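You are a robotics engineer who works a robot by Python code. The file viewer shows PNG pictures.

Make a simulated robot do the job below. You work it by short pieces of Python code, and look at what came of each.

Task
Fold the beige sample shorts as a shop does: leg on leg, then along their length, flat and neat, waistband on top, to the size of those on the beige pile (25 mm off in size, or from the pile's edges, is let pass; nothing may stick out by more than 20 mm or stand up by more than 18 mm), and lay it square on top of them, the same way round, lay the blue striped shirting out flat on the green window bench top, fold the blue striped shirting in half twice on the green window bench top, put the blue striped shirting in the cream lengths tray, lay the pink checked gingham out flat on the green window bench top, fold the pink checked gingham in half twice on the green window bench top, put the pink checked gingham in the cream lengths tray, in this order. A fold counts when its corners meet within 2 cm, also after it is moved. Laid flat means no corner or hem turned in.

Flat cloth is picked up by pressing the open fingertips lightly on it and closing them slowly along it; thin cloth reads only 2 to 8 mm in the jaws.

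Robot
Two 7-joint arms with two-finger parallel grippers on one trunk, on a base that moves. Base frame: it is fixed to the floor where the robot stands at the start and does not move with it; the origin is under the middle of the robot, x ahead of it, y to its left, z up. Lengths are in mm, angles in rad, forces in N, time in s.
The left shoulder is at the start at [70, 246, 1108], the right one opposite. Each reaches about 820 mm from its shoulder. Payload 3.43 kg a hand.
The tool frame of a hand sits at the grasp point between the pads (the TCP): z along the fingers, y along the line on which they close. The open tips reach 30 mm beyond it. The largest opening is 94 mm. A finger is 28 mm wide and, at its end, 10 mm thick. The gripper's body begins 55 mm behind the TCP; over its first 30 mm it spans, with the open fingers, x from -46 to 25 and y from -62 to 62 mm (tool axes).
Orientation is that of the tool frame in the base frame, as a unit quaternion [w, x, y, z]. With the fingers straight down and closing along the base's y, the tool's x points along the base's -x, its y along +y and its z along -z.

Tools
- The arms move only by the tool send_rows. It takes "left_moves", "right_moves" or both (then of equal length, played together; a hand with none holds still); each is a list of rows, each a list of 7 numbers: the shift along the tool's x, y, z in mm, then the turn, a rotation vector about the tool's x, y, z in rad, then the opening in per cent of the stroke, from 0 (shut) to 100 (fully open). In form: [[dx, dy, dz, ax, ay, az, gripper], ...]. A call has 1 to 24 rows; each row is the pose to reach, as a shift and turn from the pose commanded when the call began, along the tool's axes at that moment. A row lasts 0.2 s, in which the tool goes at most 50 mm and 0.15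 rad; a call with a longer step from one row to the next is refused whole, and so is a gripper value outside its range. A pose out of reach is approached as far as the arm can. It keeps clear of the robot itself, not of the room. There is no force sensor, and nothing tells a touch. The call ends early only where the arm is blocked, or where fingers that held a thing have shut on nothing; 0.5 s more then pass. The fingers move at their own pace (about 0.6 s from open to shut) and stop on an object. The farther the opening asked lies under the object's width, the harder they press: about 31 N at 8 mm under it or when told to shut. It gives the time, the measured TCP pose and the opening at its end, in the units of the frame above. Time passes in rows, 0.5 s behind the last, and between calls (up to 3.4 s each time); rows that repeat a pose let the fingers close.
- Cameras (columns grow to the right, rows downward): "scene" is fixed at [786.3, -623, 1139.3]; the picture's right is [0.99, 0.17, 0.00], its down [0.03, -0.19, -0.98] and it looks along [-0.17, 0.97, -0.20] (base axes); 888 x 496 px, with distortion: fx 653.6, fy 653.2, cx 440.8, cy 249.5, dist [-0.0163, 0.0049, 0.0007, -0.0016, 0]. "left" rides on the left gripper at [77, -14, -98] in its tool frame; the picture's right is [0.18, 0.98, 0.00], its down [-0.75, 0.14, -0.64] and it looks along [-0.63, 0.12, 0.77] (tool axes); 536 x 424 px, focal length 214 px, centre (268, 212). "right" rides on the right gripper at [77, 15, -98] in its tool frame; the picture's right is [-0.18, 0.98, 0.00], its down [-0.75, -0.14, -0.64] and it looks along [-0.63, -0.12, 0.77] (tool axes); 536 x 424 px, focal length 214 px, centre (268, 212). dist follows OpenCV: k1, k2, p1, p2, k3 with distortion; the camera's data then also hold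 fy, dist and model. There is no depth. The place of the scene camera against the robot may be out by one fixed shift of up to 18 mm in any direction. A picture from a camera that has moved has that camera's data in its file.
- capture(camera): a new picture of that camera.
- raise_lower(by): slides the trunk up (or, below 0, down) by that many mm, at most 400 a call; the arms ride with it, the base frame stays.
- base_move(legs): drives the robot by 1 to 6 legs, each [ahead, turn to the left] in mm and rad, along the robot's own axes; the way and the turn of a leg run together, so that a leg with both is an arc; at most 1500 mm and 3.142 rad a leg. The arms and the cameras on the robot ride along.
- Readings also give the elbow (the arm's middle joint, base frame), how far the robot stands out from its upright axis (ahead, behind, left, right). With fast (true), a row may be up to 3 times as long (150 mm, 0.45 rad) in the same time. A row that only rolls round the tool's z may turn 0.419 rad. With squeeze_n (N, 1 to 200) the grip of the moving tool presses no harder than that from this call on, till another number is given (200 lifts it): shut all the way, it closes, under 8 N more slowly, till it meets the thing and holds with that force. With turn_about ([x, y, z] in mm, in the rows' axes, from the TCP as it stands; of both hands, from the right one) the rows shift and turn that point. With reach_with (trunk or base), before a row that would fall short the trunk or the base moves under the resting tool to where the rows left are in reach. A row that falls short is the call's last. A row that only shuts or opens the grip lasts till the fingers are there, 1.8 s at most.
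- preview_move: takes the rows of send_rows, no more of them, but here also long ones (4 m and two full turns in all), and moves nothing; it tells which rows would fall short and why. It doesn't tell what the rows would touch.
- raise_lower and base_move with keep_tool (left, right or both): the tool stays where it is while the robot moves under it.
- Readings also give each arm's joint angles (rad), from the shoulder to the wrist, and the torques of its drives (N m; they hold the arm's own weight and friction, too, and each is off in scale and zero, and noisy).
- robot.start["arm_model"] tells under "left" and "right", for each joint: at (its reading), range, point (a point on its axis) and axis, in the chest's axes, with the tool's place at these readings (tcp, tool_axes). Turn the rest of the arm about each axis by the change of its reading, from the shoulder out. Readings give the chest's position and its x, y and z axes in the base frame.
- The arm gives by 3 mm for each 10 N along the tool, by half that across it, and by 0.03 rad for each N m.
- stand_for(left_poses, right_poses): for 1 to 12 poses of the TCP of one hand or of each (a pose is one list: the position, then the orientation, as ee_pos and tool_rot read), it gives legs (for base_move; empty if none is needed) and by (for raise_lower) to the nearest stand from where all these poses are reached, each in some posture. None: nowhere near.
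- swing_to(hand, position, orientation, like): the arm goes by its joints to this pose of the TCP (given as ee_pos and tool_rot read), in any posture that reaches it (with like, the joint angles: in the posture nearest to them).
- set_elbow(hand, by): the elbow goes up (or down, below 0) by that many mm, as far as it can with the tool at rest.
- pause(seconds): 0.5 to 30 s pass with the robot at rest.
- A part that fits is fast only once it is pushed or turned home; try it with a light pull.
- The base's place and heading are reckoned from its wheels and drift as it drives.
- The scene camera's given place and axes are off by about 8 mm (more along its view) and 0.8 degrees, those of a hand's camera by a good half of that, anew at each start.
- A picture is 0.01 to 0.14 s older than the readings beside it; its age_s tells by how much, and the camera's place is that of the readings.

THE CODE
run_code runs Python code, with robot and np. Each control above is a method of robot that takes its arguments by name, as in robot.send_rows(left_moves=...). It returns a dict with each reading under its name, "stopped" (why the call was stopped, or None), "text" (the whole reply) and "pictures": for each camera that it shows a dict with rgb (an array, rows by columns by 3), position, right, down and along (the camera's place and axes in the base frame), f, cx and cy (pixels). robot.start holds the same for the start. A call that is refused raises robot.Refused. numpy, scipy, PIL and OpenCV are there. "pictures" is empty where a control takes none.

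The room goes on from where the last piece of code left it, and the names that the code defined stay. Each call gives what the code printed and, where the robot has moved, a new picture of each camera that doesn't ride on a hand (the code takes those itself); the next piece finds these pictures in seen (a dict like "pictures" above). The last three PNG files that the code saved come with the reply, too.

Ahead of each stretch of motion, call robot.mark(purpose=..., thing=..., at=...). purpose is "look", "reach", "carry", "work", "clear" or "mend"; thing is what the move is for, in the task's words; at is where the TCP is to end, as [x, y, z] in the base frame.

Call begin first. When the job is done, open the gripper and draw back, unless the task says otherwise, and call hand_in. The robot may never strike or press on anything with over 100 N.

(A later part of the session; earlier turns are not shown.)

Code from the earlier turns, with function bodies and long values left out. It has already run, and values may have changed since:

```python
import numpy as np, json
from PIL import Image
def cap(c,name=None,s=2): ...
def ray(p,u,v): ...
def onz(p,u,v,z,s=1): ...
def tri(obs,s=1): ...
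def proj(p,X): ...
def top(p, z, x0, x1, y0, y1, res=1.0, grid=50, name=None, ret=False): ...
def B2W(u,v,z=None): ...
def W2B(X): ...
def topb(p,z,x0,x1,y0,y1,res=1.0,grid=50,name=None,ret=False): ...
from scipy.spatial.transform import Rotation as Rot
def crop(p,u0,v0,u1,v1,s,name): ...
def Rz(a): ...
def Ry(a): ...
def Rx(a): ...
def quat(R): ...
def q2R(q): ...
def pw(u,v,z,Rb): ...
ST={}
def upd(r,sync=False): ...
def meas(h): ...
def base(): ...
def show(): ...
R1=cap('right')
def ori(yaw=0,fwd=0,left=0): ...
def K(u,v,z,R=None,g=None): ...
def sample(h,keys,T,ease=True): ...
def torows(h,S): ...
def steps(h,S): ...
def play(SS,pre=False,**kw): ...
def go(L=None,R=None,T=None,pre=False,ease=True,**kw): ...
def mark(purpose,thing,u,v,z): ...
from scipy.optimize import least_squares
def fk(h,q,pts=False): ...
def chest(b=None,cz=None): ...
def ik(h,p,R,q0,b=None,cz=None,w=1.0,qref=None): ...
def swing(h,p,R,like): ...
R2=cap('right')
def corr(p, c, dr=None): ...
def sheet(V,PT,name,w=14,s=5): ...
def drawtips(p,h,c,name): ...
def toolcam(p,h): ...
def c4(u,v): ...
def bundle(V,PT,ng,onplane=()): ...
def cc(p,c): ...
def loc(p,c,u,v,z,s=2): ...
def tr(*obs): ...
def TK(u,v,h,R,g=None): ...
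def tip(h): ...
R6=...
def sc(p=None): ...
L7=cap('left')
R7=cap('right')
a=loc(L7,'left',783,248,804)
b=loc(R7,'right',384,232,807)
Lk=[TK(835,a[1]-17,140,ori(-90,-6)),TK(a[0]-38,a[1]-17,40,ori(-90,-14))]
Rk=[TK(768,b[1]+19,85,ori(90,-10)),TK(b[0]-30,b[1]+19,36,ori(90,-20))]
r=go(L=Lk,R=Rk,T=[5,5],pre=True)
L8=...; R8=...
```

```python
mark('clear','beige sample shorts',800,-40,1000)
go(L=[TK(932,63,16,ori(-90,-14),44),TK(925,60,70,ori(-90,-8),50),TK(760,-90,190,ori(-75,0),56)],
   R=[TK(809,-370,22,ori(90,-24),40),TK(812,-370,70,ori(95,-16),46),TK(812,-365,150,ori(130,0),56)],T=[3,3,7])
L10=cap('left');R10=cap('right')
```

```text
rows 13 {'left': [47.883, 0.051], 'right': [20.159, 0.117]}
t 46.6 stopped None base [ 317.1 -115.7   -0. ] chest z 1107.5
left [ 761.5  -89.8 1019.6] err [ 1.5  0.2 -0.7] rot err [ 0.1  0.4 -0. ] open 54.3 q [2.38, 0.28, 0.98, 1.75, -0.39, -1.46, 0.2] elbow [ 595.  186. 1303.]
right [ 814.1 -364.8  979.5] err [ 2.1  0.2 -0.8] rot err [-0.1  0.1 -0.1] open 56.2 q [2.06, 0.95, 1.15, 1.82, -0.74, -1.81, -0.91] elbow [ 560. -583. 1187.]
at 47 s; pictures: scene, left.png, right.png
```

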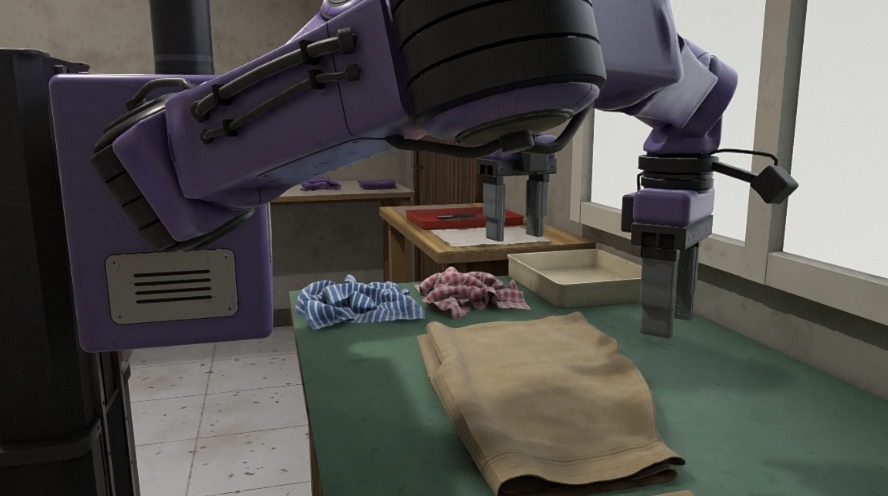

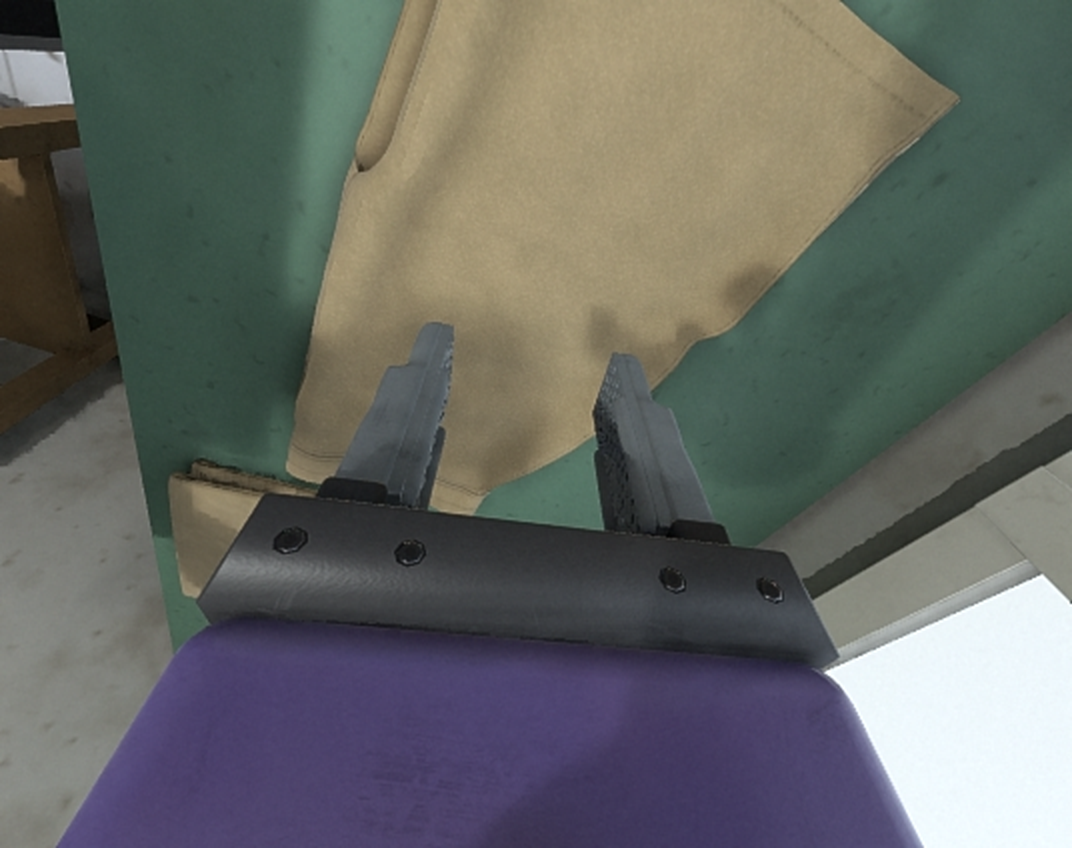

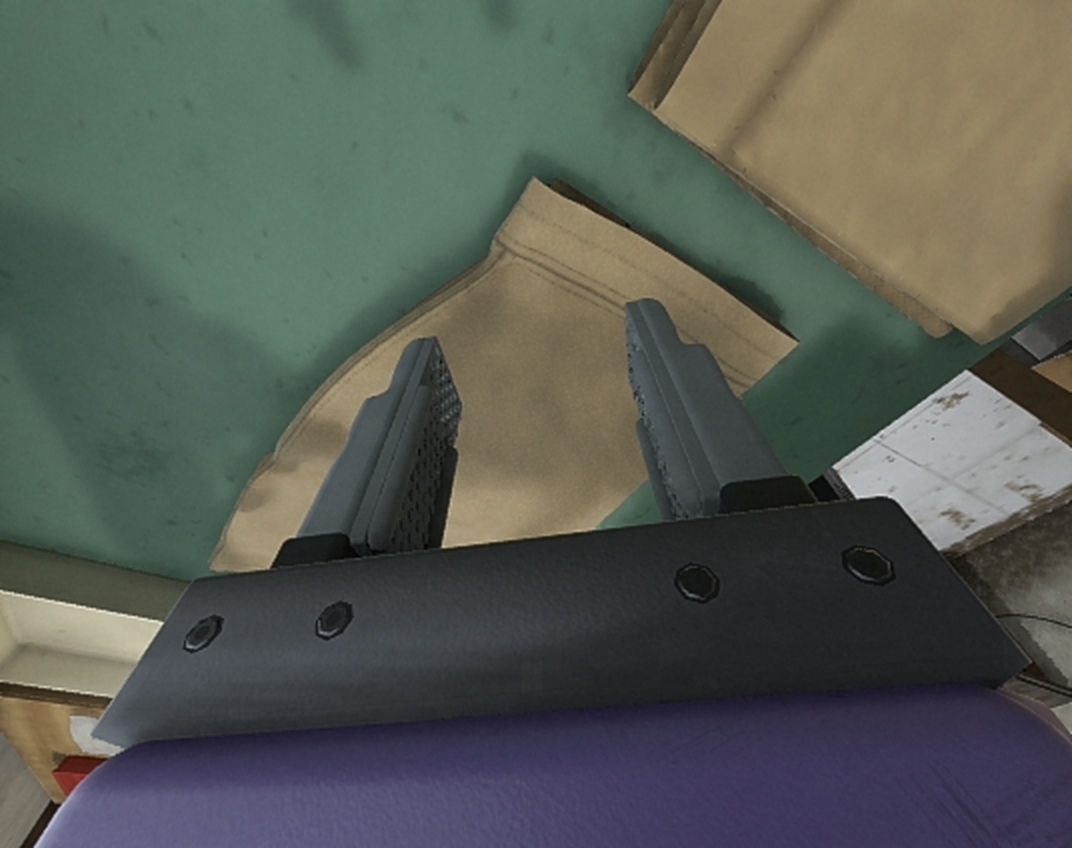

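```python
S10=seen['scene']
topb(cc(L10,'left'),812,500,1000,-500,200,0.7,50,'a')
crop(S10,400,295,700,496,5,'b')
topb(cc(R1,'right'),822,480,850,-820,-400,0.5,50,'c')
print('pile P1',tr((R2,'right',442,205),(R1,'right',216,369)),tr((R2,'right',442,205),(R6,'right',342,84)),tr((R2,'right',442,205),(R10,'right',980,343)))
print('pile P3',tr((R2,'right',527,464),(R10,'right',655,111)))
print('pile near right',tr((R2,'right',107,275),(L10,'left',184,594)), loc(R2,'right',107,275,822))
print('hem upper',tr((R2,'right',248,458),(R1,'right',125,519)),'hem lower',tr((R2,'right',228,449),(R1,'right',110,513)))
print('waist far',tr((R10,'right',534,177),(L10,'left',478,514)),loc(R10,'right',534,177,818),'spine',loc(R10,'right',799,341,815),loc(L10,'left',288,470,815))
```

```text
pile P1 (array([ 537.3, -448.8,  822.4]), [0.8, 0.8]) (array([ 534.9, -447. ,  826.5]), [1.4, 1.4]) (array([ 535.9, -447.6,  825.9]), [0.7, 0.7])
pile P3 (array([ 793.1, -439.8,  825.1]), [1.3, 1.3])
pile near right (array([ 534.5, -710.6,  825.9]), [1.0, 1.0]) [ 536.  -715.7  822. ]
hem upper (array([ 729.6, -726.5,  824.3]), [0.6, 0.6]) hem lower (array([ 718.5, -744.5,  819.3]), [0.0, 0.0])
waist far (array([ 830.4, -386.5,  818.4]), [2.7, 2.7]) [ 827.8 -387.2  818. ] spine [ 628.6 -389.7  815. ] [ 634.3 -408.2  815. ]
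at 47 s; pictures: a.png, b.png, c.png
```

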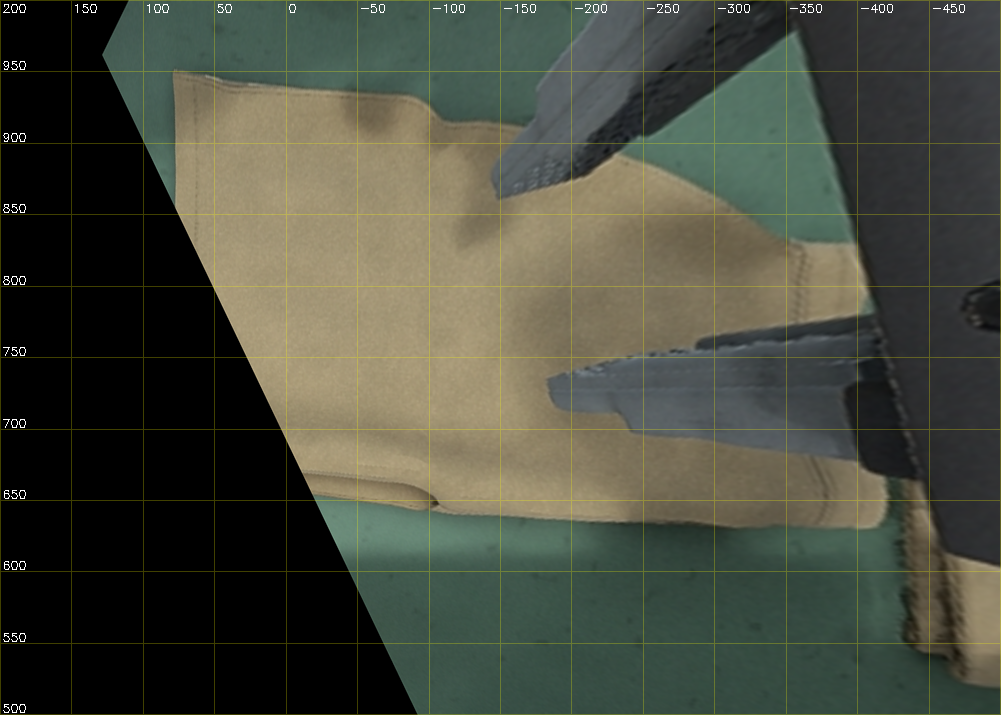

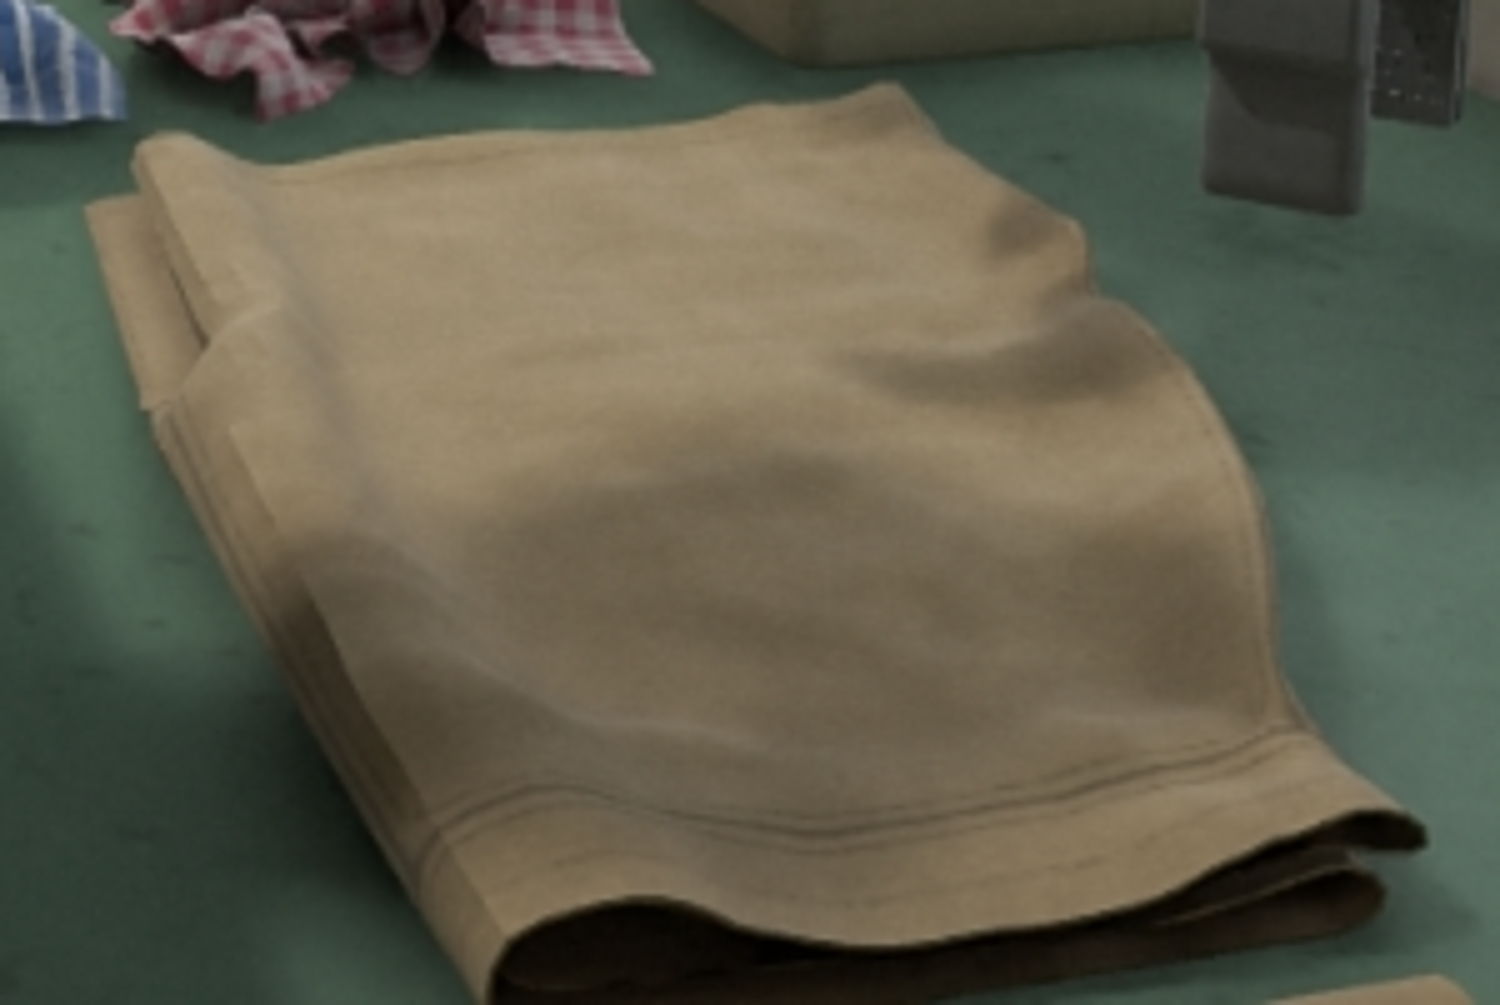

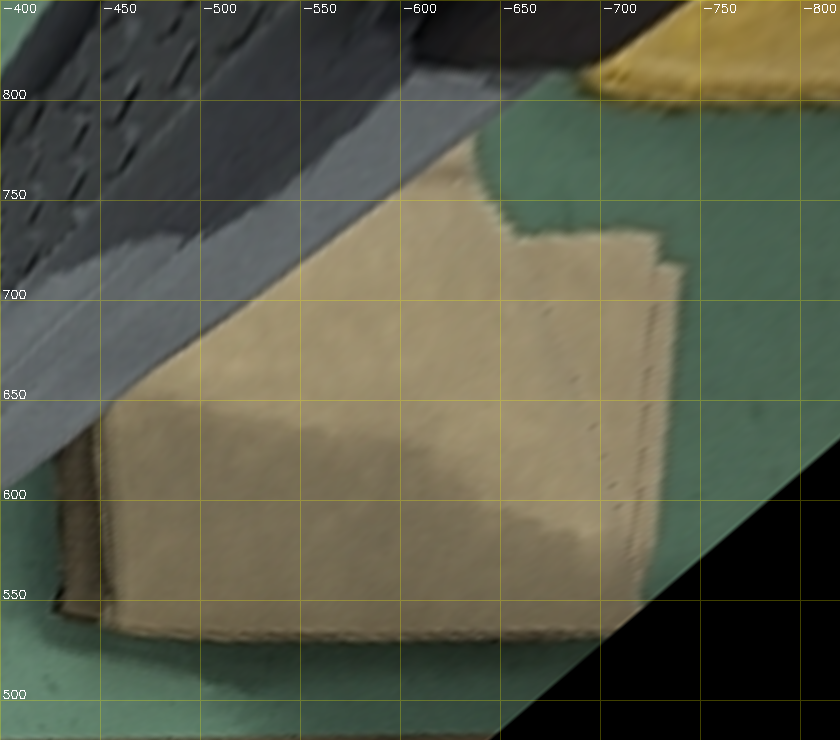

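```python
def onv(p,u,v,val,ax=1):
    o,d=ray(p,u,v);o=W2B(o);d=W2B(d);return (o+d*(val-o[ax])/d[ax]).round(1)
Sc=sc(S10)
for nm,(x,y),vv in(('ridge hem',(165,133),72),('valley hem',(275,165),72),('mid hem',(520,130),75),('low inner',(85,207),82),('outer corner',(890,83),78),('spine loop top',(635,900),-390),('waist valley',(880,948),-390),('waist far top',(1365,812),-388),('waist bottom',(1100,968),-390)):
    print(nm,onv(Sc,400+(x+.5)/5-.5,295+(y+.5)/5-.5,vv))
def chk(h,keys,b=None,cz=None,q=None):
    q=ST[h+'_joint angles'] if q is None else q
    for p,R,g in keys:
        q,e,el=ik(h,p,R,q,b,cz);print(h,p.round(),'q',q.round(2),'err',round(e,1),'elbow',el.round())
for b in([317,-116,0],[380,-116,0]):
    print(b)
    chk('left',[TK(655,-370,0,ori(0,0,7)),TK(655,-120,230,ori(0)),TK(665,110,15,ori(0,0,-20))],b)
    chk('right',[TK(800,-370,0,ori(180,0,7)),TK(800,-120,230,ori(180)),TK(810,110,15,ori(180,0,-20)),TK(810,110,15,ori(180,15,-10))],b)
```

```text
ridge hem [691.3  72.  824.6]
valley hem [727.3  72.  810.9]
mid hem [811.1  75.  814.8]
low inner [667.2  82.  798.9]
outer corner [943.9  78.  819.4]
spine loop top [ 669.3 -390.   824.3]
waist valley [ 718.1 -390.   807.2]
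waist far top [ 820.5 -388.   819. ]
waist bottom [ 764.  -390.   795.9]
[317, -116, 0]
left [ 655. -374.  830.] q [ 1.25 -0.37  1.57  1.23 -1.24 -1.97  2.25] err 50.0 elbow [ 633.   -3. 1027.]
left [ 655. -120. 1060.] q [ 1.82  0.37  1.78  1.98 -0.47 -2.17  2.42] err 0.0 elbow [ 657.  209. 1183.]
left [665. 120. 843.] q [ 1.4   1.51  1.44  2.36 -1.18 -1.31  1.16] err 0.0 elbow [ 434.  417. 1096.]
right [ 800. -374.  830.] q [ 1.69  1.06  1.18  1.85 -1.1  -1.41 -1.99] err 0.0 elbow [ 552. -602. 1116.]
right [ 800. -120. 1060.] q [ 2.14  0.27  1.28  1.49 -0.44 -1.83 -1.44] err 0.0 elbow [ 633. -411. 1255.]
right [810. 120. 843.] q [ 1.38 -0.37  1.57  0.9  -1.17 -2.07 -1.18] err 96.3 elbow [ 641. -230. 1059.]
right [802. 115. 844.] q [ 1.35 -0.37  1.57  0.99 -1.49 -1.88 -1.2 ] err 49.2 elbow [ 639. -230. 1050.]
[380, -116, 0]
left [ 655. -374.  830.] q [ 1.17 -0.37  1.57  1.38 -1.26 -2.06  2.43] err 50.9 elbow [ 688.   -3. 1007.]
left [ 655. -120. 1060.] q [ 1.79  0.34  1.86  2.14 -0.42 -2.19  2.63] err 0.0 elbow [ 723.  201. 1178.]
left [665. 120. 843.] q [ 2.06  1.68  0.73  2.48 -1.22 -1.36  1.15] err 19.9 elbow [ 450.  420. 1083.]
right [ 800. -374.  830.] q [ 1.76  1.22  1.09  2.1  -1.19 -1.4  -1.89] err 0.0 elbow [ 574. -625. 1118.]
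right [ 800. -120. 1060.] q [ 2.22  0.34  1.29  1.74 -0.43 -1.75 -1.33] err 0.0 elbow [ 679. -432. 1273.]
right [810. 120. 843.] q [ 1.35 -0.37  1.57  1.03 -1.11 -2.16 -1.  ] err 79.6 elbow [ 703. -230. 1051.]
right [802. 115. 844.] q [ 1.31 -0.37  1.57  1.14 -1.44 -2.02 -1.  ] err 37.8 elbow [ 700. -230. 1040.]
at 47 s; pictures: none, as the robot has not moved
```

```python
for hd in(-18,-12):
    b=[317,-116,hd];print(b)
    chk('left',[TK(662,-370,0,ori(0,0,7)),TK(662,-250,150,ori(0)),TK(662,-150,220,ori(0))],b)
    chk('right',[TK(803,-370,0,ori(180,0,7)),TK(803,-250,150,ori(180)),TK(803,-150,220,ori(180))],b)
for hd in(22,28):
    b=[317,-116,hd];print(b)
    chk('left',[TK(662,-150,220,ori(0)),TK(675,110,15,ori(0,0,-20))],b)
    chk('right',[TK(803,-150,220,ori(180)),TK(816,110,15,ori(180,0,-20))],b)
```

```text
[317, -116, -18]
left [ 662. -374.  830.] q [ 1.92 -0.37  0.93  1.25 -0.55 -1.34  2.02] err 0.0 elbow [ 659. -102. 1180.]
left [ 662. -250.  980.] q [ 2.34  0.2   1.09  1.93 -0.52 -1.32  2.06] err 0.0 elbow [ 676.   60. 1299.]
left [ 662. -150. 1050.] q [ 2.56  0.57  1.08  2.17 -0.37 -1.52  2.03] err 0.0 elbow [ 646.  177. 1316.]
right [ 803. -374.  830.] q [ 1.55  0.52  1.34  1.47 -1.02 -1.5  -2.1 ] err 0.0 elbow [ 524. -566. 1096.]
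right [ 803. -250.  980.] q [ 1.89  0.19  1.36  1.41 -0.69 -1.78 -1.73] err 0.0 elbow [ 563. -484. 1192.]
right [ 803. -150. 1050.] q [ 2.   -0.11  1.42  1.13 -0.48 -1.93 -1.62] err 0.0 elbow [ 574. -395. 1222.]
[317, -116, -12]
left [ 662. -374.  830.] q [ 1.6  -0.37  1.26  1.11 -0.87 -1.7   2.18] err 0.1 elbow [ 663.  -72. 1105.]
left [ 662. -250.  980.] q [ 1.92  0.2   1.45  1.83 -0.72 -1.73  2.33] err 0.0 elbow [ 710.   81. 1204.]
left [ 662. -150. 1050.] q [ 2.09  0.55  1.51  2.08 -0.49 -1.87  2.32] err 0.0 elbow [ 687.  185. 1236.]
right [ 803. -374.  830.] q [ 1.59  0.7   1.3   1.6  -1.04 -1.47 -2.05] err 0.0 elbow [ 536. -581. 1104.]
right [ 803. -250.  980.] q [ 1.93  0.36  1.32  1.55 -0.69 -1.75 -1.68] err 0.0 elbow [ 579. -499. 1198.]
right [ 803. -150. 1050.] q [ 2.03  0.05  1.38  1.29 -0.48 -1.89 -1.56] err 0.0 elbow [ 594. -413. 1232.]
[317, -116, 22]
left [ 662. -150. 1050.] q [ 2.7  -0.29  1.12  1.54  0.09 -1.38  1.25] err 0.0 elbow [ 448.   86. 1346.]
left [675. 120. 843.] q [ 2.19  0.44  0.61  1.96 -0.52 -0.73  0.54] err 0.0 elbow [ 466.  326. 1244.]
right [ 803. -150. 1050.] q [ 2.19  0.98  1.26  1.99 -0.52 -2.   -1.13] err 0.0 elbow [ 702. -469. 1208.]
right [816. 120. 843.] q [ 1.56 -0.3   1.14  0.59 -0.64 -2.04 -1.22] err 0.0 elbow [ 681. -114. 1092.]
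[317, -116, 28]
left [ 662. -150. 1050.] q [ 2.68 -0.37  1.18  1.45  0.09 -1.42  1.23] err 0.0 elbow [ 436.   79. 1335.]
left [675. 120. 843.] q [ 2.12  0.32  0.7   1.85 -0.47 -0.8   0.52] err 0.0 elbow [ 451.  318. 1234.]
right [ 803. -150. 1050.] q [ 2.26  1.16  1.22  2.08 -0.49 -2.08 -1.05] err 0.0 elbow [ 716. -470. 1190.]
right [816. 120. 843.] q [ 1.62 -0.06  1.15  0.89 -0.66 -1.98 -1.1 ] err 0.0 elbow [ 727. -126. 1110.]
at 47 s; pictures: none, as the robot has not moved
```

```python
upd(ST,True)
mark('reach','beige sample shorts',662,-370,835)
go(L=[TK(712,-205,130,ori(20),56)],R=[TK(806,-368,100,ori(180),56)],T=[15])
r=robot.base_move(legs=[[0,float(np.radians(-20))]],keep_tool='right');upd(r,True);show()
L11=cap('left');R11=cap('right')
```

```text
rows 15 {'left': [11.553, 0.138], 'right': [4.161, 0.073]}
t 50.1 stopped None base [ 317.1 -115.7   -0. ] chest z 1107.9
left [ 713.1 -205.5  960.3] err [ 1.1 -0.5  0. ] rot err [ 0.1 -0.1 -0. ] open 54.3 q [2.54, -0.24, 0.84, 1.65, -0.07, -1.11, 1.7] elbow [ 560.   39. 1324.]
right [ 806.1 -368.2  930.3] err [ 0.1 -0.2  0. ] rot err [-0.1  0.1  0.1] open 56.2 q [1.85, 1.01, 1.28, 1.87, -0.89, -1.78, -1.76] elbow [ 559. -594. 1149.]
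t 54.8 stopped None base [ 320.7 -113.5  -20.6] chest z 1108.6
left [ 657.4 -337.7  960.3] err [0. 0. 0.] rot err [0. 0. 0.] open 54.3 q [2.48, -0.19, 0.89, 1.65, -0.17, -1.13, 1.78] elbow [ 617.  -49. 1318.]
right [ 804.2 -371.1  929.9] err [0. 0. 0.] rot err [0. 0. 0.] open 56.2 q [1.75, 0.41, 1.36, 1.45, -0.85, -1.76, -1.94] elbow [ 522. -550. 1152.]
at 55 s; pictures: scene, left.png, right.png
```

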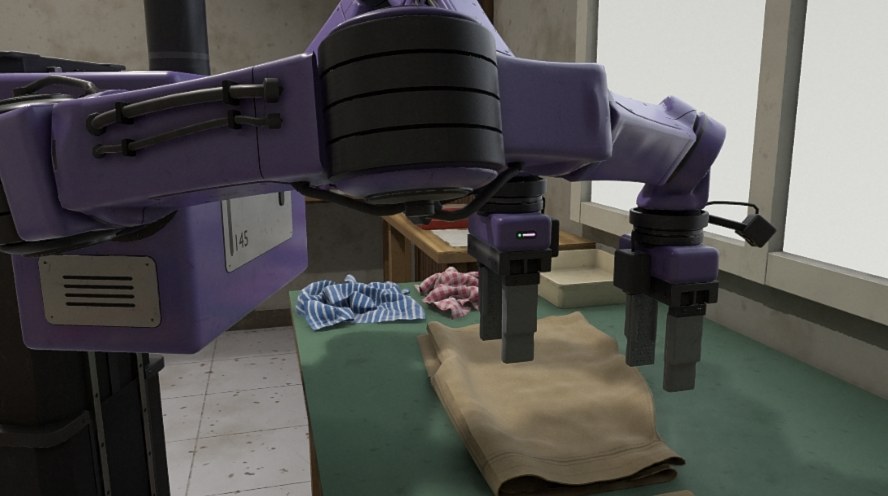

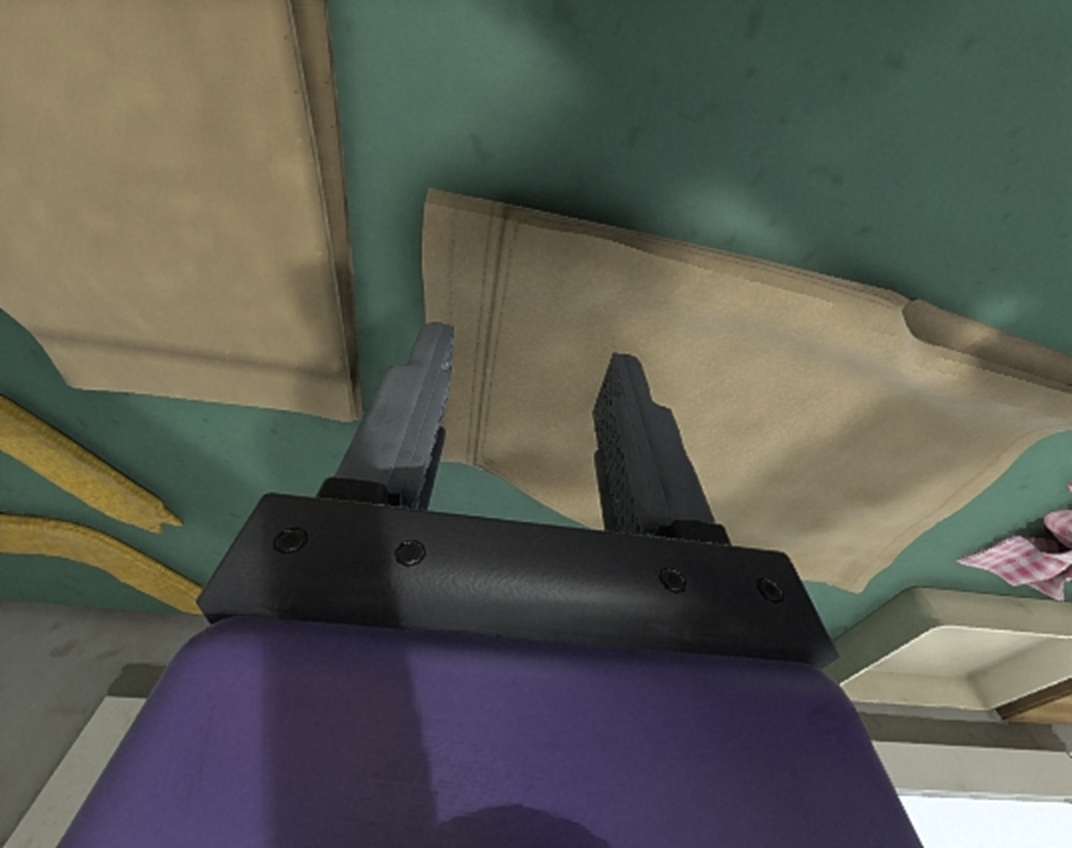

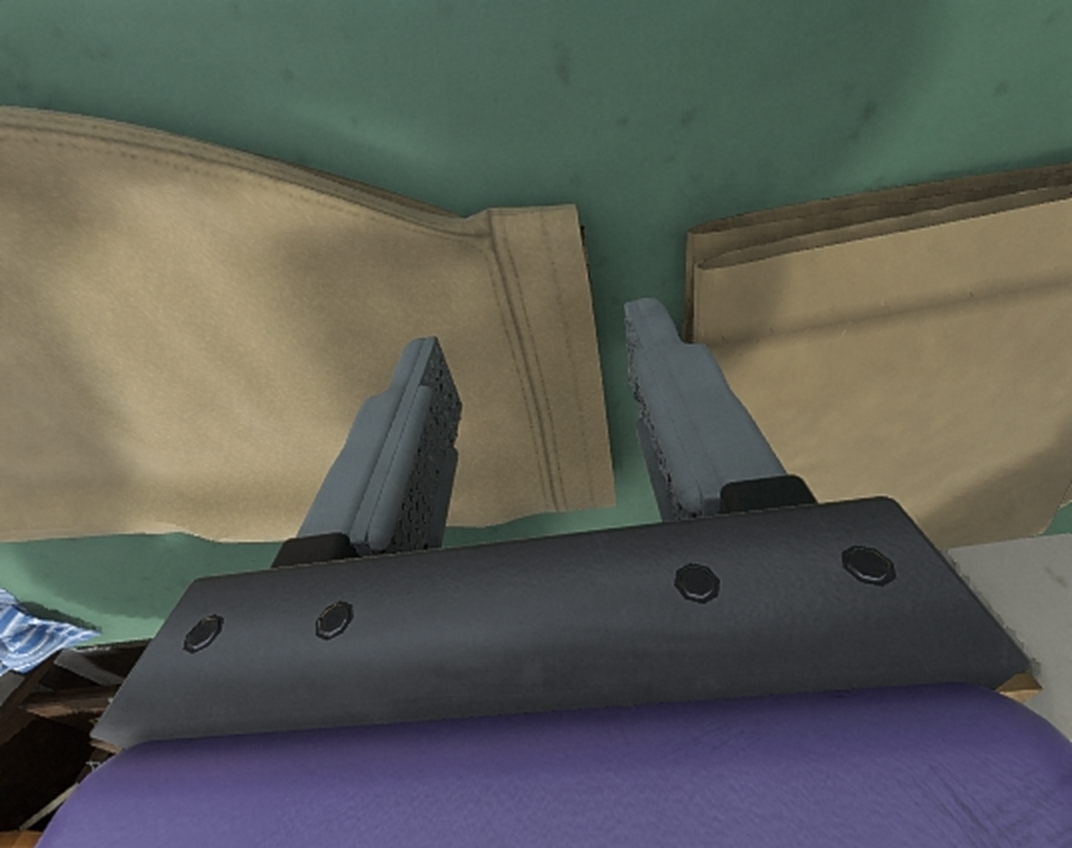

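```python
print('spine corner',tr((L11,'left',429,187),(R11,'right',615,505)),loc(L11,'left',429,187,812))
print('far corner',loc(R11,'right',576,204,818),'lower edge',loc(R11,'right',584,227,802),'band',tr((L11,'left',478,465),(R11,'right',488,211)))
print('pile',tr((L11,'left',350,419),(R11,'right',697,265)),tr((L11,'left',360,416),(R11,'right',688,232)),loc(L11,'left',72,387,825))
topb(cc(R11,'right'),815,560,950,-520,-100,0.5,50,'a')
topb(cc(L11,'left'),815,560,1000,-700,150,0.8,50,'b')
```

```text
spine corner (array([ 628.5, -394.6,  821.6]), [0.9, 0.9]) [ 630.7 -397.3  812. ]
far corner [ 825.7 -392.   818. ] lower edge [ 811.3 -395.3  802. ] band (array([ 829.1, -353.9,  813.2]), [0.3, 0.3])
pile (array([ 790.1, -446. ,  820.9]), [3.0, 3.0]) (array([ 800.2, -445.4,  805. ]), [2.4, 2.4]) [ 792.1 -629.1  825. ]
at 55 s; pictures: a.png, b.png
```

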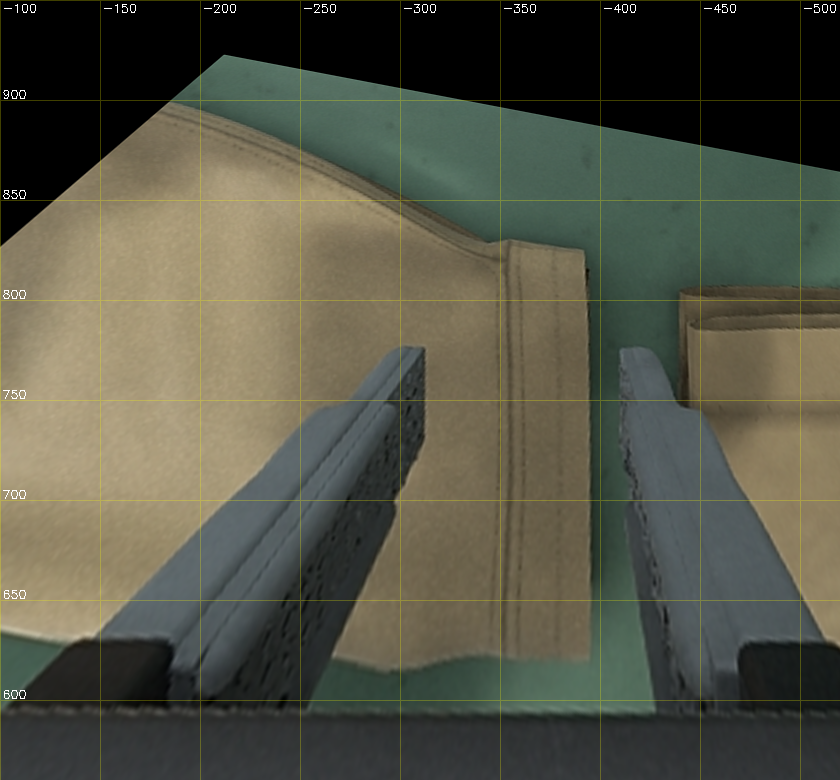

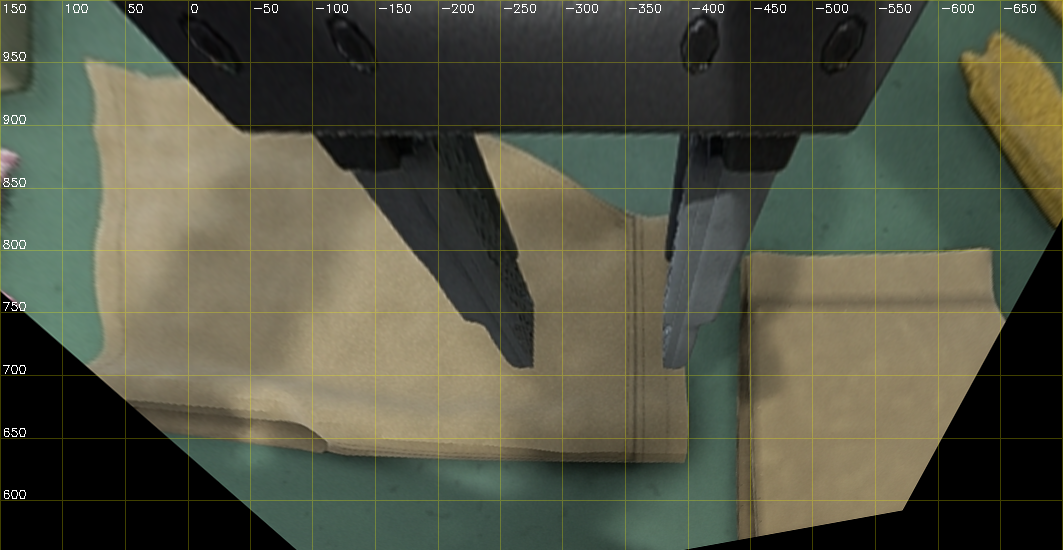

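```python
Lk=[TK(659,-373,45,ori(0,0,6),60),TK(659,-373,12,ori(0,0,6),60),TK(659,-373,2.4,ori(0,0,6),60)]
Rk=[TK(794,-373,45,ori(180,0,6),60),TK(794,-373,12,ori(180,0,6),60),TK(794,-373,2.4,ori(180,0,6),60)]
r=go(L=Lk,R=Rk,T=[4,2,2],pre=True)
if 'short' not in r['text']:
    go(L=Lk,R=Rk,T=[4,2,2])
    L12=cap('left');R12=cap('right')
```

```text
rows 8 {'left': [26.706, 0.036], 'right': [18.421, 0.036]}
left hand would fall short: row 3, 4, 5, 6, 7, 8 (row 3: the arm would meet the robot's body; short by 11.0 mm and 0.017 rad; another posture of the arm reaches the last pose; with reach_with the robot looks for a place from which the rows are in reach)
at 55 s; pictures: scene
```

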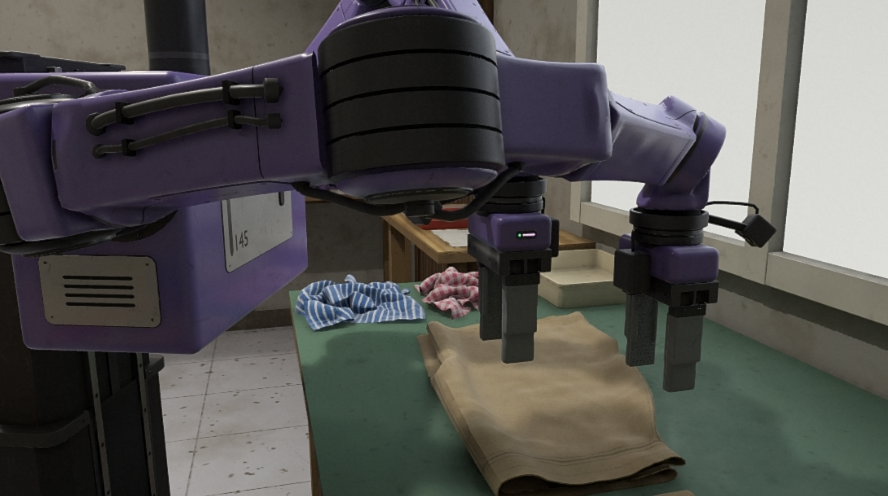

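```python
def null(h,key,b=None,cz=None,q3s=(0.4,0.7,1.0,1.3,1.6,1.9)):
    p,R,g=key;c,Rc=chest(b,cz);pl=Rc.T@(p-c);Rl=Rc.T@R;q=np.array(ST[h+'_joint angles'],float)
    for q3 in q3s:
        def f(x):
            qq=np.r_[x[:2],q3,x[2:]];X,Rt=fk(h,qq);return np.r_[X-pl,300*Rot.from_matrix(Rt@Rl.T).as_rotvec()]
        s=least_squares(f,np.r_[q[:2],q[3:]]);qq=np.r_[s.x[:2],q3,s.x[2:]]
        print(' ',h,qq.round(2),round(np.linalg.norm(s.fun),1),'elbow',(Rc@fk(h,qq,True)[2][3]+c).round())
for hd in(-20.6,-28):
    print(hd);null('left',TK(659,-373,2.4,ori(0,0,6)),[320.7,-113.5,hd])
null('right',TK(794,-373,2.4,ori(180,0,6)),[320.7,-113.5,-28],q3s=(1,1.3))
print('end')
for hd in(26,32): null('right',TK(810,105,15,ori(180,0,-18)),[320.7,-113.5,hd],q3s=(.7,1,1.3))
for hd in(26,32): null('left',TK(662,-90,200,ori(0)),[320.7,-113.5,hd],q3s=(.7,1,1.3,1.6))
for hd in(-28,): null('right',TK(797,-90,200,ori(180)),[320.7,-113.5,hd],q3s=(.7,1,1.3,1.6))
```

```text
-20.6
  left [ 2.43 -0.86  0.4   1.32  0.6  -1.07  1.33] 0.0 elbow [ 523. -168. 1228.]
  left [ 2.16 -0.51  0.7   1.32 -0.17 -1.11  1.77] 0.0 elbow [ 617. -132. 1225.]
  left [ 1.88 -0.28  1.    1.32 -0.66 -1.36  2.11] 0.0 elbow [ 682.  -98. 1175.]
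  left [ 1.59 -0.15  1.3   1.32 -0.94 -1.69  2.33] 0.0 elbow [ 711.  -75. 1105.]
  left [ 1.3  -0.12  1.6   1.32 -1.14 -2.05  2.49] 0.0 elbow [ 706.  -64. 1032.]
  left [ 1.   -0.17  1.9   1.32 -1.29 -2.43  2.62] 0.0 elbow [672. -65. 966.]
-28
  left [ 2.44 -0.73  0.4   1.48  0.51 -0.97  1.34] 0.0 elbow [ 542. -180. 1250.]
  left [ 2.17 -0.35  0.7   1.48 -0.29 -1.05  1.87] 0.0 elbow [ 649. -141. 1239.]
  left [ 1.88 -0.1   1.    1.48 -0.74 -1.34  2.22] 0.0 elbow [ 717. -107. 1182.]
  left [ 1.6   0.03  1.3   1.48 -0.97 -1.68  2.43] 0.0 elbow [ 745.  -83. 1108.]
  left [ 1.31  0.06  1.6   1.48 -1.12 -2.04  2.59] 0.0 elbow [ 741.  -71. 1033.]
  left [ 1.02  0.01  1.9   1.48 -1.21 -2.43  2.73] 0.0 elbow [708. -69. 964.]
  right [ 1.78  0.16  1.    1.29 -0.73 -1.28 -2.34] 0.0 elbow [ 510. -517. 1153.]
  right [ 1.58  0.25  1.3   1.29 -0.95 -1.5  -2.19] 0.0 elbow [ 500. -537. 1103.]
end
  right [ 1.86 -0.22  0.7   0.97 -0.31 -1.64 -1.35] 0.0 elbow [ 702. -112. 1166.]
  right [ 1.72 -0.09  1.    0.97 -0.58 -1.82 -1.18] 0.0 elbow [ 725. -133. 1135.]
  right [ 1.56 -0.02  1.3   0.97 -0.79 -2.03 -1.03] 0.0 elbow [ 736. -146. 1097.]
  right [ 1.92 -0.05  0.7   1.17 -0.38 -1.57 -1.29] 0.0 elbow [ 730. -110. 1186.]
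  right [ 1.76  0.1   1.    1.17 -0.63 -1.77 -1.1 ] 0.0 elbow [ 756. -135. 1148.]
  right [ 1.58  0.18  1.3   1.17 -0.8  -2.01 -0.94] 0.0 elbow [ 769. -151. 1103.]
  left [ 3.56 -0.89  0.7   1.65  1.47 -1.66  0.4 ] 7.1 elbow [ 337.  -96. 1270.]
  left [ 2.81 -0.28  1.    1.68  0.19 -1.24  0.98] 0.0 elbow [ 414.   89. 1360.]
  left [ 2.36 -0.08  1.3   1.68 -0.34 -1.48  1.48] 0.0 elbow [ 484.  181. 1307.]
  left [ 1.96 -0.03  1.6   1.68 -0.59 -1.88  1.86] 0.0 elbow [ 533.  220. 1218.]
  left [ 3.58 -0.97  0.7   1.52  1.57 -1.77  0.42] 17.0 elbow [ 345. -102. 1253.]
  left [ 2.89 -0.41  1.    1.58  0.35 -1.27  0.85] 0.0 elbow [ 390.   57. 1352.]
  left [ 2.41 -0.2   1.3   1.58 -0.28 -1.46  1.37] 0.0 elbow [ 458.  161. 1310.]
  left [ 1.98 -0.15  1.6   1.58 -0.58 -1.86  1.76] 0.0 elbow [ 507.  208. 1221.]
  right [ 2.38 -0.75  0.7   0.7   0.46 -1.72 -2.12] 0.0 elbow [ 501. -248. 1237.]
  right [ 2.23 -0.65  1.    0.7   0.06 -1.77 -1.96] 0.0 elbow [ 517. -276. 1228.]
  right [ 2.05 -0.59  1.3   0.7  -0.3  -1.89 -1.8 ] 0.0 elbow [ 532. -296. 1206.]
  right [ 1.87 -0.57  1.6   0.7  -0.61 -2.07 -1.65] 0.0 elbow [ 544. -306. 1177.]
at 55 s; pictures: none, as the robot has not moved
```

```python
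r=robot.set_elbow(hand='left',by=-110);upd(r);show()
r=go(L=Lk,R=Rk,T=[4,2,2],pre=True)
if 'short' not in r['text']:
    go(L=Lk,R=Rk,T=[4,2,2])
    L12=cap('left');R12=cap('right')
```

```text
t 56.2 stopped None base [ 320.7 -113.5  -20.6] chest z 1109.4
left [ 657.6 -337.4  960.5] err [0.2 0.2 0.2] rot err [-0.   0.   0.1] open 54.3 q [1.96, 0.07, 1.34, 1.65, -0.71, -1.61, 2.32] elbow [ 720.  -13. 1213.]
right [ 804.1 -370.8  930.1] err [-0.1  0.4  0.2] rot err [0. 0. 0.] open 56.2 q [1.75, 0.41, 1.36, 1.45, -0.85, -1.76, -1.94] elbow [ 523. -550. 1153.]
rows 8 {'left': [26.706, 0.036], 'right': [18.421, 0.036]}
left hand would fall short: row 3, 4, 5, 6, 7, 8 (row 3: the arm would meet the other arm; short by 4.0 mm and 0.0 rad; another posture of the arm reaches the last pose; with reach_with the robot looks for a place from which the rows are in reach)
at 56 s; pictures: scene
```

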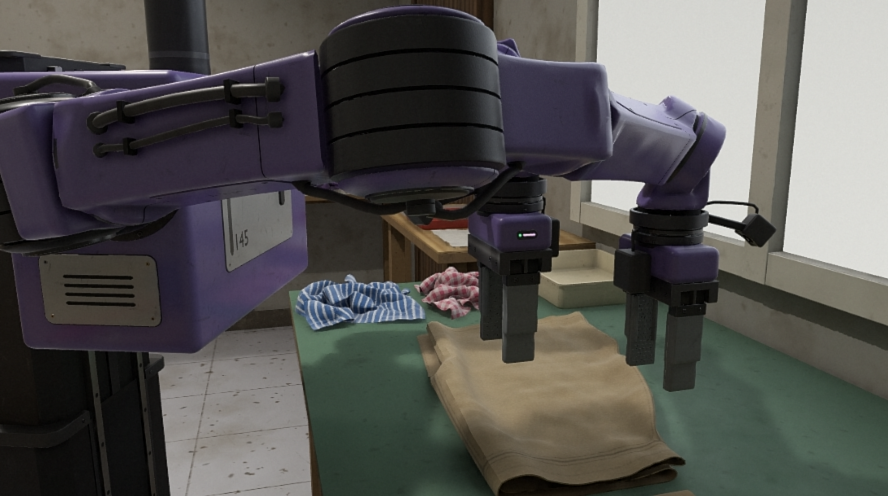

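```python
for ul,ur,sp in((654,797,0),(654,797,3),(654,797,6)):
    Lk=[TK(ul,-373,45,ori(0,sp,6),60),TK(ul,-373,2.4,ori(0,sp,6),60),TK(ul,-348,2.4,ori(0,sp,6),60),TK(ul,-300,100,ori(0,sp,0)),TK(ul,-130,200,ori(0,sp,0))]
    Rk=[TK(ur,-373,45,ori(180,-sp,6),60),TK(ur,-373,2.4,ori(180,-sp,6),60),TK(ur,-348,2.4,ori(180,-sp,6),60),TK(ur,-300,100,ori(180,-sp,0)),TK(ur,-130,200,ori(180,-sp,0))]
    r=go(L=Lk,R=Rk,T=[4,2,2,4,8],pre=True)
```

```text
rows 20 {'left': [34.911, 0.036], 'right': [34.911, 0.036]}
left hand would fall short: row 4, 5, 6, 7 (row 4: the arm would meet the other arm; short by 16.0 mm and 0.017 rad; another posture of the arm reaches the last pose; with reach_with the robot looks for a place from which the rows are in reach)
rows 20 {'left': [34.911, 0.04], 'right': [34.911, 0.04]}
every row is in reach
rows 20 {'left': [34.909, 0.05], 'right': [34.909, 0.05]}
every row is in reach
at 56 s; pictures: scene
```

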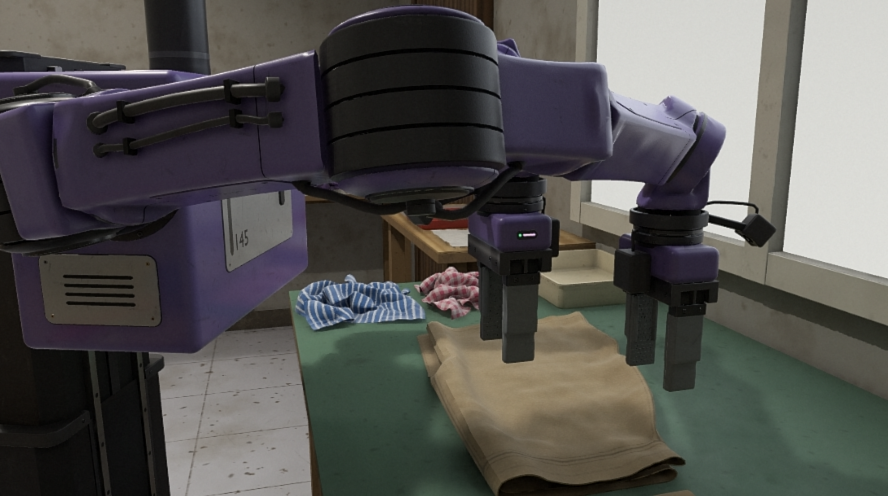

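```python
ul,ur,sp=654,796,3.5
OL=ori(0,sp,6);OR=ori(180,-sp,6)
Lk=[TK(ul,-373,45,OL,60),TK(ul,-373,14,OL,60),TK(ul,-373,3.0,OL,60)]
Rk=[TK(ur,-373,45,OR,60),TK(ur,-373,14,OR,60),TK(ur,-373,3.0,OR,60)]
go(L=Lk,R=Rk,T=[4,2,2])
L12=cap('left');R12=cap('right')
```

```text
rows 8 {'left': [26.8, 0.041], 'right': [17.132, 0.042]}
t 58.2 stopped None base [ 320.7 -113.5  -20.6] chest z 1104.8
left [ 652.4 -375.9  834.8] err [0.3 0.3 1.7] rot err [ 0.  -0.  -0.1] open 58.3 q [1.75, -0.21, 1.16, 1.37, -0.87, -1.54, 2.3] elbow [ 696.  -88. 1144.]
right [ 798.2 -375.7  834.8] err [0.4 0.5 1.7] rot err [-0.2  0.2  0.1] open 59.1 q [1.56, 0.42, 1.35, 1.38, -0.93, -1.61, -2.1] elbow [ 523. -554. 1096.]
at 58 s; pictures: scene, left.png, right.png
```

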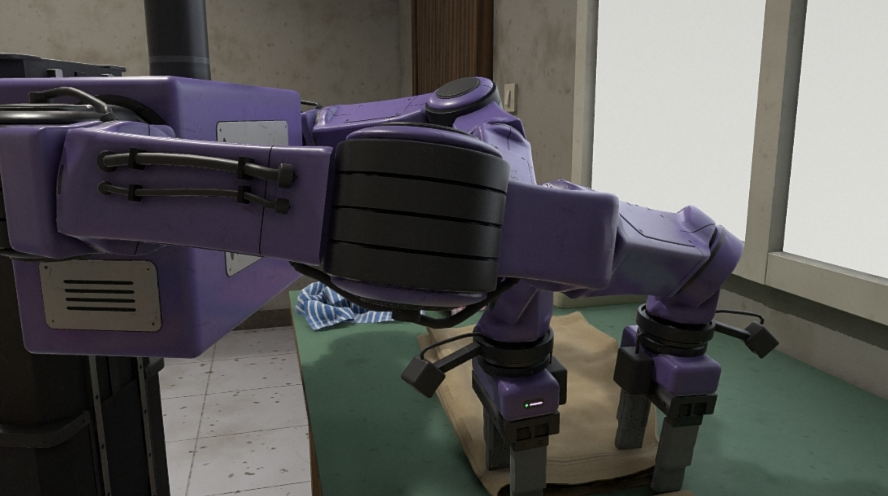

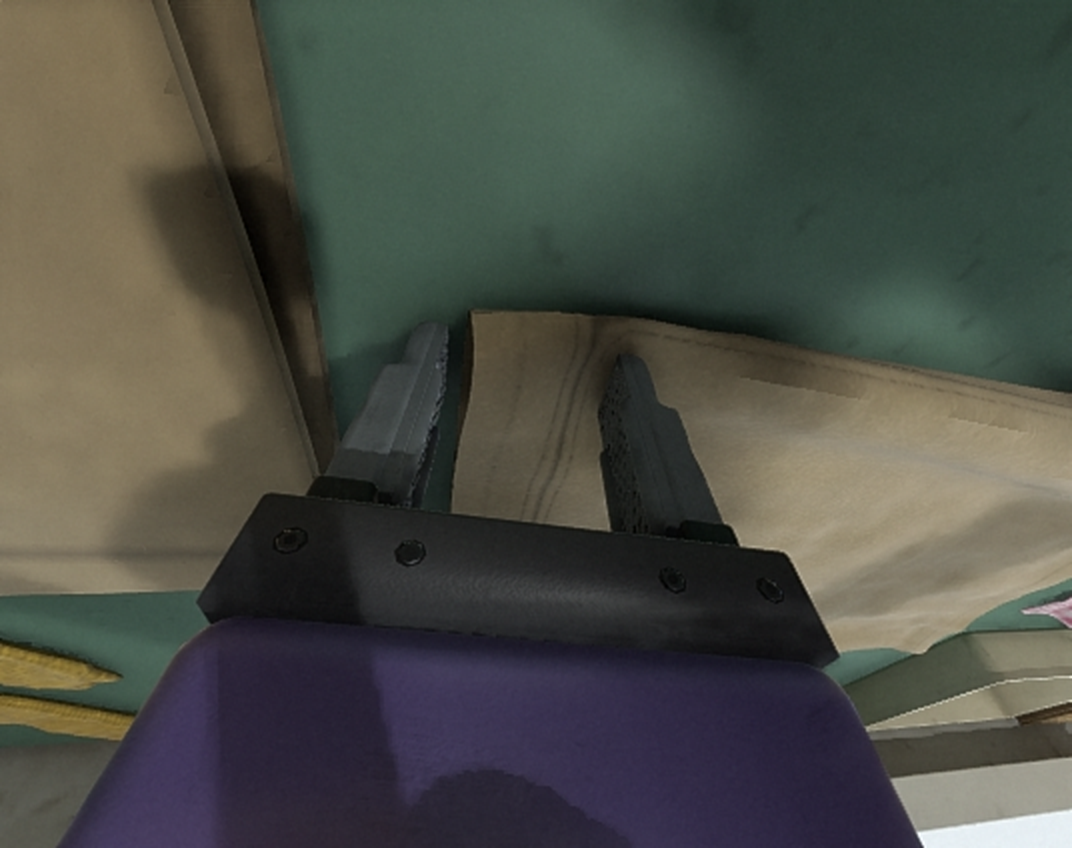

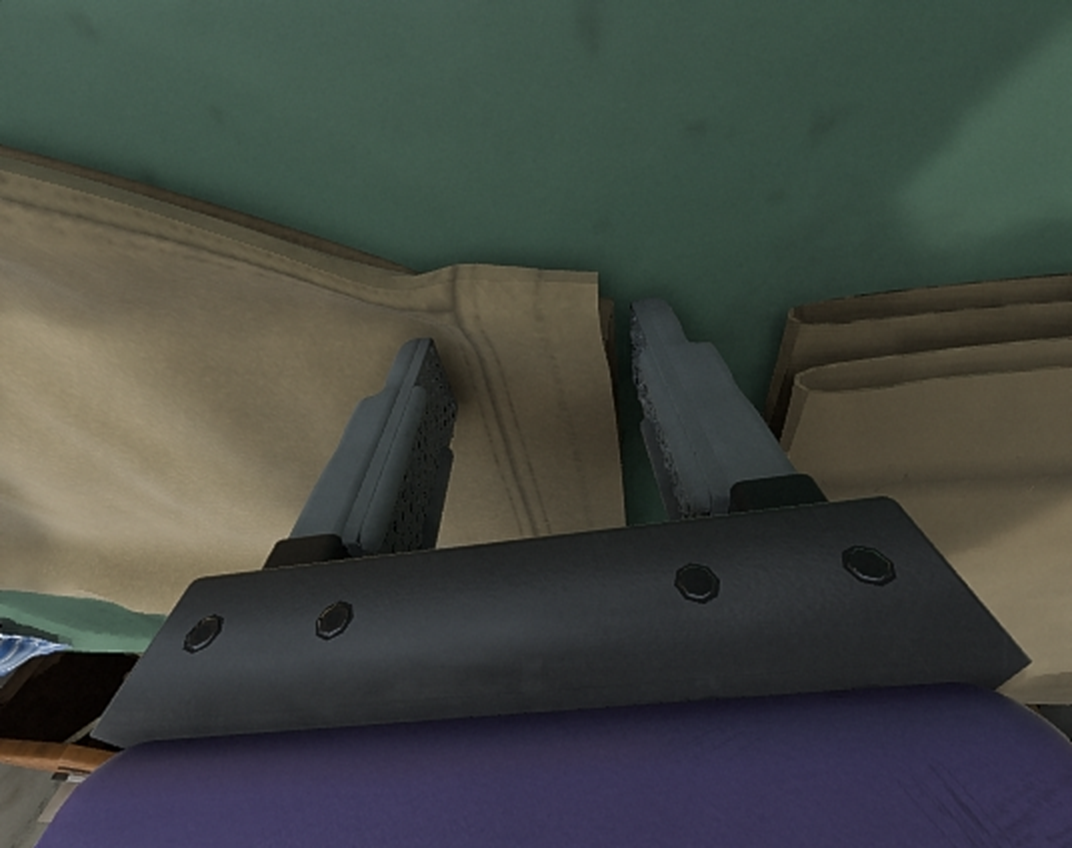

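```python
mark('work','beige sample shorts',725,-353,832)
OL2=ori(0,sp,5);OR2=ori(180,-sp,5)
go(L=[TK(ul,-370.5,2.2,OL2,60),TK(ul,-353,0.8,OL2,8),TK(ul,-350,1.5,OL2,0)],R=[TK(ur,-370.5,2.2,OR2,60),TK(ur,-353,0.8,OR2,8),TK(ur,-350,1.5,OR2,0)],T=[1,8,1],ease=False)
L13=cap('left');R13=cap('right')
def zoom2(a,b,name='c',box=(190,110,350,230),s=5):
    ims=[Image.fromarray(p['rgb']).crop(box).resize(((box[2]-box[0])*s,(box[3]-box[1])*s),Image.BICUBIC) for p in(a,b)]
    Image.fromarray(np.hstack([np.array(i) for i in ims])).save(name+'.png')
zoom2(L13,R13)
```

```text
rows 10 {'left': [3.112, 0.017], 'right': [3.112, 0.017]}
t 60.7 stopped None base [ 320.7 -113.5  -20.6] chest z 1104.7
left [ 653.1 -353.6  836.2] err [ 0.9 -1.   4.6] rot err [-0.3 -0.7 -0. ] open 7.0 q [1.8, -0.13, 1.14, 1.51, -0.91, -1.48, 2.33] elbow [ 708.  -68. 1157.]
right [ 797.2 -352.7  834.8] err [-0.6 -0.1  3.2] rot err [-0.  -0.1 -0.2] open 8.4 q [1.57, 0.37, 1.33, 1.38, -0.94, -1.59, -2.05] elbow [ 532. -543. 1099.]
at 61 s; pictures: scene, left.png, right.png, c.png
```

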